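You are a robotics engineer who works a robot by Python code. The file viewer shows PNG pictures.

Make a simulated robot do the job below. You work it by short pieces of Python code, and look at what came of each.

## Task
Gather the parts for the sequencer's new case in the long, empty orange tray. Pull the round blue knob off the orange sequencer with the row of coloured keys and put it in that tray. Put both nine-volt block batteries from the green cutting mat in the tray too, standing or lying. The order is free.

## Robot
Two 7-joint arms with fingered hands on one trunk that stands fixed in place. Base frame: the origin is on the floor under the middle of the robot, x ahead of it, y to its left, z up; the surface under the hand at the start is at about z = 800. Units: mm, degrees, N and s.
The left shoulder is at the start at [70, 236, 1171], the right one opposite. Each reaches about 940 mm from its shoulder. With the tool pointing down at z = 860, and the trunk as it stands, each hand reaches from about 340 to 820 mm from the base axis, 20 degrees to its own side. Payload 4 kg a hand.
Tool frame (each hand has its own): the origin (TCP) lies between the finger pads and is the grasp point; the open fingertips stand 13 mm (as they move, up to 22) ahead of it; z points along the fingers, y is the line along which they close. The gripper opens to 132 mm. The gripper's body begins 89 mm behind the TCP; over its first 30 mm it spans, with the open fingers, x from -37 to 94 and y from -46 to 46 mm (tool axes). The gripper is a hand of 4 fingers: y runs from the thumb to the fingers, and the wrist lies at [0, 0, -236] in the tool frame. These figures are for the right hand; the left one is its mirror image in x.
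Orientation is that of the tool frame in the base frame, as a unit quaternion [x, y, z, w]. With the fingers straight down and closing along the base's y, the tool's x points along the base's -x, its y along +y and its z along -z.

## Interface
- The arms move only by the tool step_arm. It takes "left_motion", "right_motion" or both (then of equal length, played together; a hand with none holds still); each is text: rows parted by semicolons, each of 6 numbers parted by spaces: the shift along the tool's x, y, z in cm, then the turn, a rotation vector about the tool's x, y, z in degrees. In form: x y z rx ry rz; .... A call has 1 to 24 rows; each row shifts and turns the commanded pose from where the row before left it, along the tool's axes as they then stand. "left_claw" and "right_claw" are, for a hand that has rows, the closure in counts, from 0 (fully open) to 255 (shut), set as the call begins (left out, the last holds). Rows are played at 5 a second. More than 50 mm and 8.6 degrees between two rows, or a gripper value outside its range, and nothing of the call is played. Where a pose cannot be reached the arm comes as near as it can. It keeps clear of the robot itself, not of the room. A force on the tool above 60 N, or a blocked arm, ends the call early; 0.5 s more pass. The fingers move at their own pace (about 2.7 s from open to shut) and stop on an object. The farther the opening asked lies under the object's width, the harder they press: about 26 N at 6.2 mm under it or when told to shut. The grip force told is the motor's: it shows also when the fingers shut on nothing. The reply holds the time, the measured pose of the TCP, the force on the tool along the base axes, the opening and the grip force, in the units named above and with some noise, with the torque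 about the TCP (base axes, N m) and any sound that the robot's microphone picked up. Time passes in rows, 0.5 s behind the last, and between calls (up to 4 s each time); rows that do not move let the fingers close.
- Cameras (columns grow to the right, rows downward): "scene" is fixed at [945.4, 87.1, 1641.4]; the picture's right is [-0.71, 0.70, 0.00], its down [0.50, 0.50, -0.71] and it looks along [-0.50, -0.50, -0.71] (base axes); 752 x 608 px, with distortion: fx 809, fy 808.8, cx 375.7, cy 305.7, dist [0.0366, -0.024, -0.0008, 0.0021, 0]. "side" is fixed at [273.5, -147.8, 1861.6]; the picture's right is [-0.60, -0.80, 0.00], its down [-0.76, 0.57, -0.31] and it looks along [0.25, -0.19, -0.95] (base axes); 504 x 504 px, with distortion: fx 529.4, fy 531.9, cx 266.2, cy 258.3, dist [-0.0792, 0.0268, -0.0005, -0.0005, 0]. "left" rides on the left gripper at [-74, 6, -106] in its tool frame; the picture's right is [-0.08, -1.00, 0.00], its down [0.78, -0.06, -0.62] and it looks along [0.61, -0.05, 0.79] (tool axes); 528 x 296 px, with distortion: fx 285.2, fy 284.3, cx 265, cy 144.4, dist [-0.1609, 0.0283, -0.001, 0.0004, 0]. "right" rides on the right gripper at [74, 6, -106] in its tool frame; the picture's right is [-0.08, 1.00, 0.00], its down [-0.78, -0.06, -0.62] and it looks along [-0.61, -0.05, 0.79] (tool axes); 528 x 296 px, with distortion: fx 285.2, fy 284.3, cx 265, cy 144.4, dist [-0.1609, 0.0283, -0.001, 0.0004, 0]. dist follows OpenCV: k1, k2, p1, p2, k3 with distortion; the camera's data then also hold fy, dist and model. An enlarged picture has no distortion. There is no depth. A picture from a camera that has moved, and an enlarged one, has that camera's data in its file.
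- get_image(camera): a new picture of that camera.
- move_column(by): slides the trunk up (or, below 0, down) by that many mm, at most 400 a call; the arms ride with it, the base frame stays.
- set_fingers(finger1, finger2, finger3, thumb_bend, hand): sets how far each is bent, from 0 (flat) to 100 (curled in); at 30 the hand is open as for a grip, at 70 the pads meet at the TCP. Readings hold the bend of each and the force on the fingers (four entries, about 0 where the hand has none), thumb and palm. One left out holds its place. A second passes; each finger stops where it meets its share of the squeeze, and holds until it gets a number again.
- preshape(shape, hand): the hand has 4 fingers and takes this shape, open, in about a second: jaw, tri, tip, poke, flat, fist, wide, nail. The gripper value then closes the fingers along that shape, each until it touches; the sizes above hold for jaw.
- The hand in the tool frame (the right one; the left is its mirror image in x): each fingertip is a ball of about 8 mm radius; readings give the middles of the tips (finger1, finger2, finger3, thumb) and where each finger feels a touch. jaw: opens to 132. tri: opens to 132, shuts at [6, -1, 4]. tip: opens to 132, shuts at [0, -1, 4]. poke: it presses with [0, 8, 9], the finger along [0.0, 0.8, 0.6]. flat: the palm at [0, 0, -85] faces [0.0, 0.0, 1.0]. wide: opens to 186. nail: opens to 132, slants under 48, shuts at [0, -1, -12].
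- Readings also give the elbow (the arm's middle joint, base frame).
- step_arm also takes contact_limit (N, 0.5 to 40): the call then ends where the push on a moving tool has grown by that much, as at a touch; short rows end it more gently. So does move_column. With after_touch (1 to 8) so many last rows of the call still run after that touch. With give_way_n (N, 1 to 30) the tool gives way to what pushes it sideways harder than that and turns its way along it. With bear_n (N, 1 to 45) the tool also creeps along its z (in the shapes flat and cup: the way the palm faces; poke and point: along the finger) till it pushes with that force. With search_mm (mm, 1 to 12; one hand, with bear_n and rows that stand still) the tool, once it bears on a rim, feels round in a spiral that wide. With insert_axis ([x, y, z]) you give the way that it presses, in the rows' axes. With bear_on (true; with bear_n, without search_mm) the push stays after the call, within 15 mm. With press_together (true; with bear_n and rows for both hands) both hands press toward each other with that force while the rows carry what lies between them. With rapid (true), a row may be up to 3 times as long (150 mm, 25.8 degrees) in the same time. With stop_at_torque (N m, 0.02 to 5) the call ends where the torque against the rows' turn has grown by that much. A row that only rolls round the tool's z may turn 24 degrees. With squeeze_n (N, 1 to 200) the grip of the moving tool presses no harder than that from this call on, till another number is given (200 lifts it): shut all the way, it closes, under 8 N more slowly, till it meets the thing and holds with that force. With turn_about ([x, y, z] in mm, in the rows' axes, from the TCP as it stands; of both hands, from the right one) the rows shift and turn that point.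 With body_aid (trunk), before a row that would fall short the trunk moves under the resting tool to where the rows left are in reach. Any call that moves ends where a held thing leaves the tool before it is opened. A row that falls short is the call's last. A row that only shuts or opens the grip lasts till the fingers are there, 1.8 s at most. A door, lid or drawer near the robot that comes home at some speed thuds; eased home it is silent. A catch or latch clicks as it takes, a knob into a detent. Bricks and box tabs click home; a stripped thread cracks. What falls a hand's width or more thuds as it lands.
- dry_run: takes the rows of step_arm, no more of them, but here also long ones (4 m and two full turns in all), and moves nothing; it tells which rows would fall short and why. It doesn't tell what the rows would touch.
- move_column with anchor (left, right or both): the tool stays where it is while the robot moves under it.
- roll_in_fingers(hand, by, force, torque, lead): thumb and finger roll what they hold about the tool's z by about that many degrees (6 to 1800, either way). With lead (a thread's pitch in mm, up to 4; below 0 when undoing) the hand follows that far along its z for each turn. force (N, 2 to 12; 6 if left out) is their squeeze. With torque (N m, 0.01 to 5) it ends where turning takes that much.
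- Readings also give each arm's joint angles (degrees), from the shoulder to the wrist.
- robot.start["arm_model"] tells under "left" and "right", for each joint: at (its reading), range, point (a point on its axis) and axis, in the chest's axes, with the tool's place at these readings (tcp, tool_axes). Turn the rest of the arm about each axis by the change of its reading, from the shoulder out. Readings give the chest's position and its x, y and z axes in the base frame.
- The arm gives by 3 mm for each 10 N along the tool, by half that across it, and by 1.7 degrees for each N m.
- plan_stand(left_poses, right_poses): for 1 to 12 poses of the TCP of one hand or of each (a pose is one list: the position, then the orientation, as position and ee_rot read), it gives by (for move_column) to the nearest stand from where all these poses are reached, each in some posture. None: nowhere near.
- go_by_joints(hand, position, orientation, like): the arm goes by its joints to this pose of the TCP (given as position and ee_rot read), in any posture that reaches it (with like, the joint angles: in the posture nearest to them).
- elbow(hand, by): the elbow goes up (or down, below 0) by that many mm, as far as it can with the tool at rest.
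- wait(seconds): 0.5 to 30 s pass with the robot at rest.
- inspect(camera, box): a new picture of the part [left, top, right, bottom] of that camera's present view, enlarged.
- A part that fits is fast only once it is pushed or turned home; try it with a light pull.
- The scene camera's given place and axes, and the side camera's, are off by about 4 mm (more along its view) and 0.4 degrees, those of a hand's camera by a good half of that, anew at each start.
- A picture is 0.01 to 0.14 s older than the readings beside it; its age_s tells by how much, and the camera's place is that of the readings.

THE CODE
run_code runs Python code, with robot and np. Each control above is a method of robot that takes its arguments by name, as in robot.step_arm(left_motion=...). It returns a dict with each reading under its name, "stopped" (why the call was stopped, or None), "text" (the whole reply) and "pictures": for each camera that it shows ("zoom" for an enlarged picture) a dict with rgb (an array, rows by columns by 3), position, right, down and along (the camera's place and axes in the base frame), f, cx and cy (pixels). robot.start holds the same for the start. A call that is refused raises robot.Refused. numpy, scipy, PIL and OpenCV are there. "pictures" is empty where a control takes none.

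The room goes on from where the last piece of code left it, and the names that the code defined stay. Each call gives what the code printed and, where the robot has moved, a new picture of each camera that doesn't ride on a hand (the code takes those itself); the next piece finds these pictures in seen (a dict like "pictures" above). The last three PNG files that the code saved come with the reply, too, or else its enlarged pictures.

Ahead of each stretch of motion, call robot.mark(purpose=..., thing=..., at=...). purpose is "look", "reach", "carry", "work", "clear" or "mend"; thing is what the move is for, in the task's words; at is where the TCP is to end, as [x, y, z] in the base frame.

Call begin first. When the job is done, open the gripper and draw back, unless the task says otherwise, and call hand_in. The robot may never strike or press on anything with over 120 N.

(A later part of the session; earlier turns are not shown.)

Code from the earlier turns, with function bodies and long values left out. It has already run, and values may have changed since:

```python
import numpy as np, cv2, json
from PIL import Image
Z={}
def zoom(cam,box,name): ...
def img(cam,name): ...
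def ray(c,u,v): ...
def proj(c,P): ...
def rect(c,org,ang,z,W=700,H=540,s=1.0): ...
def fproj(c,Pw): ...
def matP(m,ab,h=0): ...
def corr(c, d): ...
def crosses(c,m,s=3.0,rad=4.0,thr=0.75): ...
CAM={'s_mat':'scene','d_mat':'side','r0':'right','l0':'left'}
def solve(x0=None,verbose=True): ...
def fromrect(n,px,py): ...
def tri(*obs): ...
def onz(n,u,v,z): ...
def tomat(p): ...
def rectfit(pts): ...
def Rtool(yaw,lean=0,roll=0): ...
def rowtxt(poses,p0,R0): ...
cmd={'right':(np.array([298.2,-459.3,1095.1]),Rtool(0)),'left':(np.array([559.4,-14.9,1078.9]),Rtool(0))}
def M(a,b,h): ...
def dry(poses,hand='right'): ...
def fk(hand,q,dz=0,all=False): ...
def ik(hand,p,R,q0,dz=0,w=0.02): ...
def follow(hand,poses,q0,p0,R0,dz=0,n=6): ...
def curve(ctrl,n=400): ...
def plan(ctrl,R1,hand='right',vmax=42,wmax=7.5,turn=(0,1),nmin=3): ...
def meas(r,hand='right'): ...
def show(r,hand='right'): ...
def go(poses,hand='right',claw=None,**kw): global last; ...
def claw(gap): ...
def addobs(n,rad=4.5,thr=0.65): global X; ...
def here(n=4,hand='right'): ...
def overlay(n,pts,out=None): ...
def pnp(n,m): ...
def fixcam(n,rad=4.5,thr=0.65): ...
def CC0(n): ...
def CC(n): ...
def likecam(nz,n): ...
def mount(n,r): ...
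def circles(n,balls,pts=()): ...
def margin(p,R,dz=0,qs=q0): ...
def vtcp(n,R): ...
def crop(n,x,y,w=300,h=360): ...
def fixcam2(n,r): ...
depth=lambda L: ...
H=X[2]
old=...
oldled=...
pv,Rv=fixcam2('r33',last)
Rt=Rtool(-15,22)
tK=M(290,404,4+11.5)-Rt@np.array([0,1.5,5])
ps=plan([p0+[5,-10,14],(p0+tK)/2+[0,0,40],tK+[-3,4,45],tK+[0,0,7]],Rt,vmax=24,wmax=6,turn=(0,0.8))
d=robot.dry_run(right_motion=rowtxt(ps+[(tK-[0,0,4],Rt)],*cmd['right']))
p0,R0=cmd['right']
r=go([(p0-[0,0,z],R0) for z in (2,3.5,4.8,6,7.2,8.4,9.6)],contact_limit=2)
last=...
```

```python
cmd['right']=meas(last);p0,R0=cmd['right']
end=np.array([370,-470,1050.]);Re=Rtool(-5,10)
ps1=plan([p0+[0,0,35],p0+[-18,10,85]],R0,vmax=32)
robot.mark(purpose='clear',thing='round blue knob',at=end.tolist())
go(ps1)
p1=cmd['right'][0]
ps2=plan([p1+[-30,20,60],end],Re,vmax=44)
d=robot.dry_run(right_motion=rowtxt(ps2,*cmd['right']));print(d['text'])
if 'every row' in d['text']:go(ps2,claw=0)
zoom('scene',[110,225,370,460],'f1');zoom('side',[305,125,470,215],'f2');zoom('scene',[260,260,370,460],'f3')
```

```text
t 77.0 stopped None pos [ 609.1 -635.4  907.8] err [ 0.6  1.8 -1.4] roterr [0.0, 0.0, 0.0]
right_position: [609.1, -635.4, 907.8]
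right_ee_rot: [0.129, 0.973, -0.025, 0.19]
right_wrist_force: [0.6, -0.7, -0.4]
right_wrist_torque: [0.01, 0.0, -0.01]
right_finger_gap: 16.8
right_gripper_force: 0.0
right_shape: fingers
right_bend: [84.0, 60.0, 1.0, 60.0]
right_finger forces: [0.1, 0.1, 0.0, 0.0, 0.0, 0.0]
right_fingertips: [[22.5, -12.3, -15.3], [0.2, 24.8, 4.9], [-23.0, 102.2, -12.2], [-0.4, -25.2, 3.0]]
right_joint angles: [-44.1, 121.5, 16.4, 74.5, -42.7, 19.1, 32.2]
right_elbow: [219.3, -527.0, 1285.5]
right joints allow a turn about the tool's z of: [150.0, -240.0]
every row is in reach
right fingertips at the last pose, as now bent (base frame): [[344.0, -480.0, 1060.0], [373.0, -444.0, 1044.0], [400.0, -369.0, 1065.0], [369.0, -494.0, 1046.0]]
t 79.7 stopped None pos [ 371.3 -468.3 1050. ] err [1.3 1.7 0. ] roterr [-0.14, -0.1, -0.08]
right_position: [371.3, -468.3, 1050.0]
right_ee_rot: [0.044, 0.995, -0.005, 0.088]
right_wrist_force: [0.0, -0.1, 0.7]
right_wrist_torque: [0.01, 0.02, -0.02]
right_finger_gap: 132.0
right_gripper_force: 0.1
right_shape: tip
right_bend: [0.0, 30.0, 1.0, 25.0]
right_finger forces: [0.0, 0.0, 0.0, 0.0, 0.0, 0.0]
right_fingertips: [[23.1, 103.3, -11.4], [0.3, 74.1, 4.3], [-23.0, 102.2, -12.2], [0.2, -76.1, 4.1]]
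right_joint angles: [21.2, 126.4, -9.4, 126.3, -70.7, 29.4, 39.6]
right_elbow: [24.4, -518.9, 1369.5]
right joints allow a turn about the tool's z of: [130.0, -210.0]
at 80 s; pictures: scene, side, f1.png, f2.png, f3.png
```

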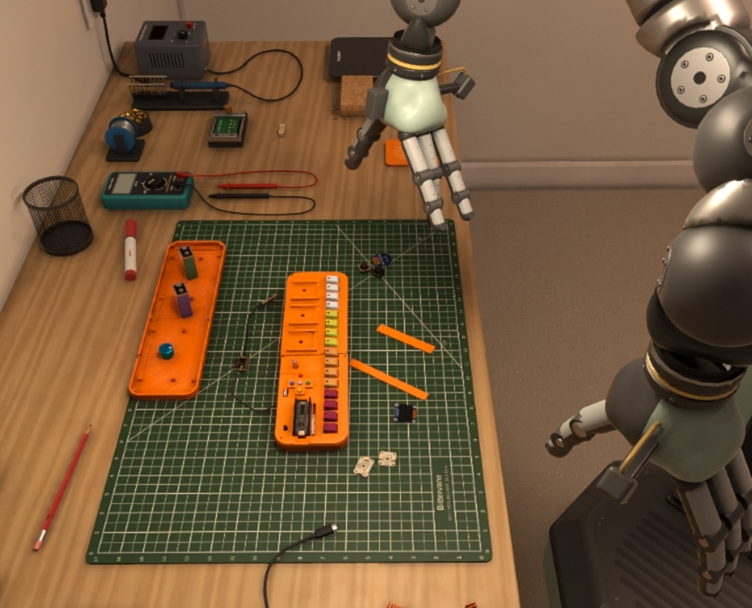

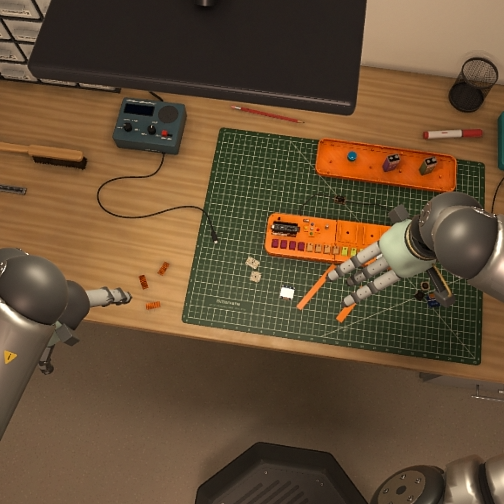

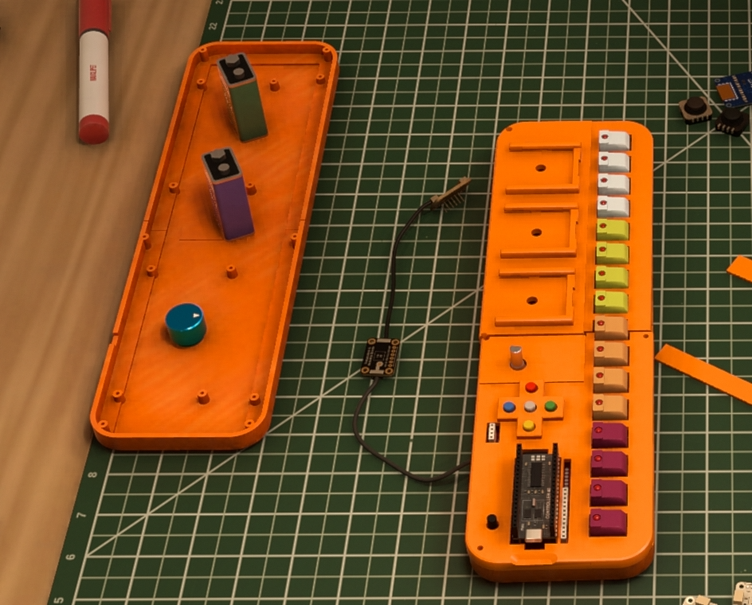

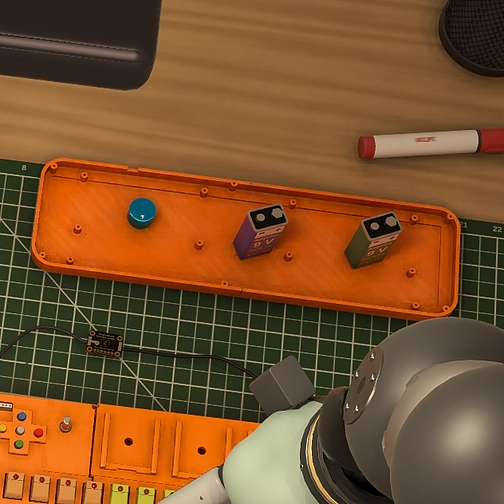

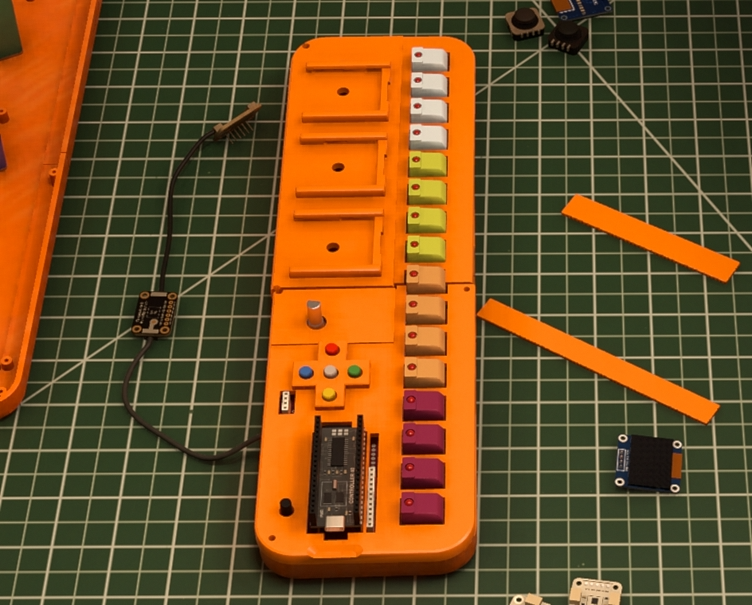

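```python
CAM['f3']='scene';CAM['f2']='side';CAM['f1']='scene'
for nm,u,v in [('hole1',333,247),('hole2',338,167),('hole3',343,91),('corner',306,45)]:print(nm,tomat(onz('f3',u,v,H+22.2))-tomat(old[nm]))
a=tomat(onz('f3',418,54,H+26.5));b=tomat(onz('f3',410,502,H+26.5));print(a-tomat(oldled[0]),b-tomat(oldled[15]),np.degrees(np.arctan2(*(a-b)[1::-1])))
print('heights',tomat(tri(('f3',333,247),('f2',128,441))[0]),tomat(tri(('f3',338,167),('f2',201.5,450))[0]))
print('knob',tomat(tri(('f1',184,317),('f2',142,211))[0]))
s=robot.get_image(camera='scene')['pictures']['scene']['rgb'].astype(float);s0=Z['S']['rgb'].astype(float)
Image.fromarray(np.clip(np.abs(s*s0.mean()/s.mean()-s0)*3,0,255).astype(np.uint8)).save('diff.png')
```

```text
hole1 [-1.35 -5.34  0.  ]
hole2 [-2.   -4.45 -0.  ]
hole3 [-1.1  -3.89  0.  ]
corner [-1.28 -2.83  0.  ]
[-0.93 -2.07  0.  ] [-2.67 -9.33  0.  ] 1.5026822230677161
heights [301.02 220.26  22.56] [352.34 221.17  22.34]
knob [293.97 405.1   17.91]
at 80 s; pictures: diff.png
```

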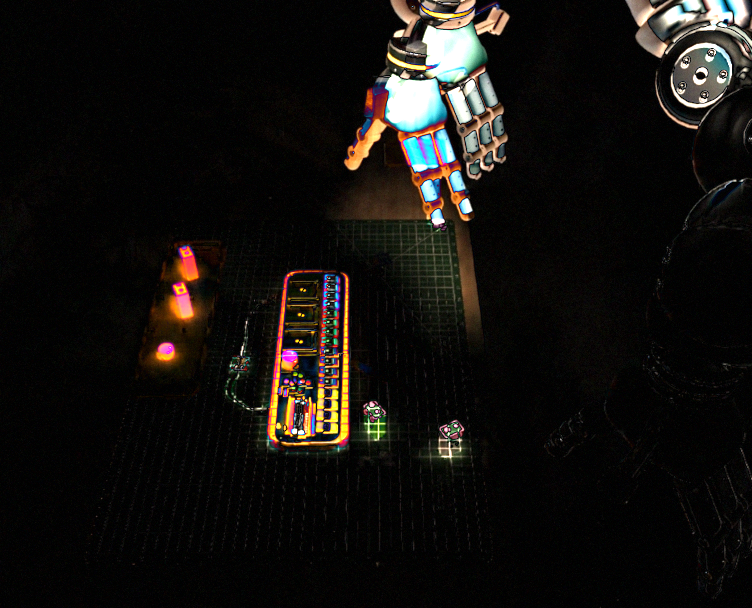

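Request:
hand_in()

```text
Handed in.
```

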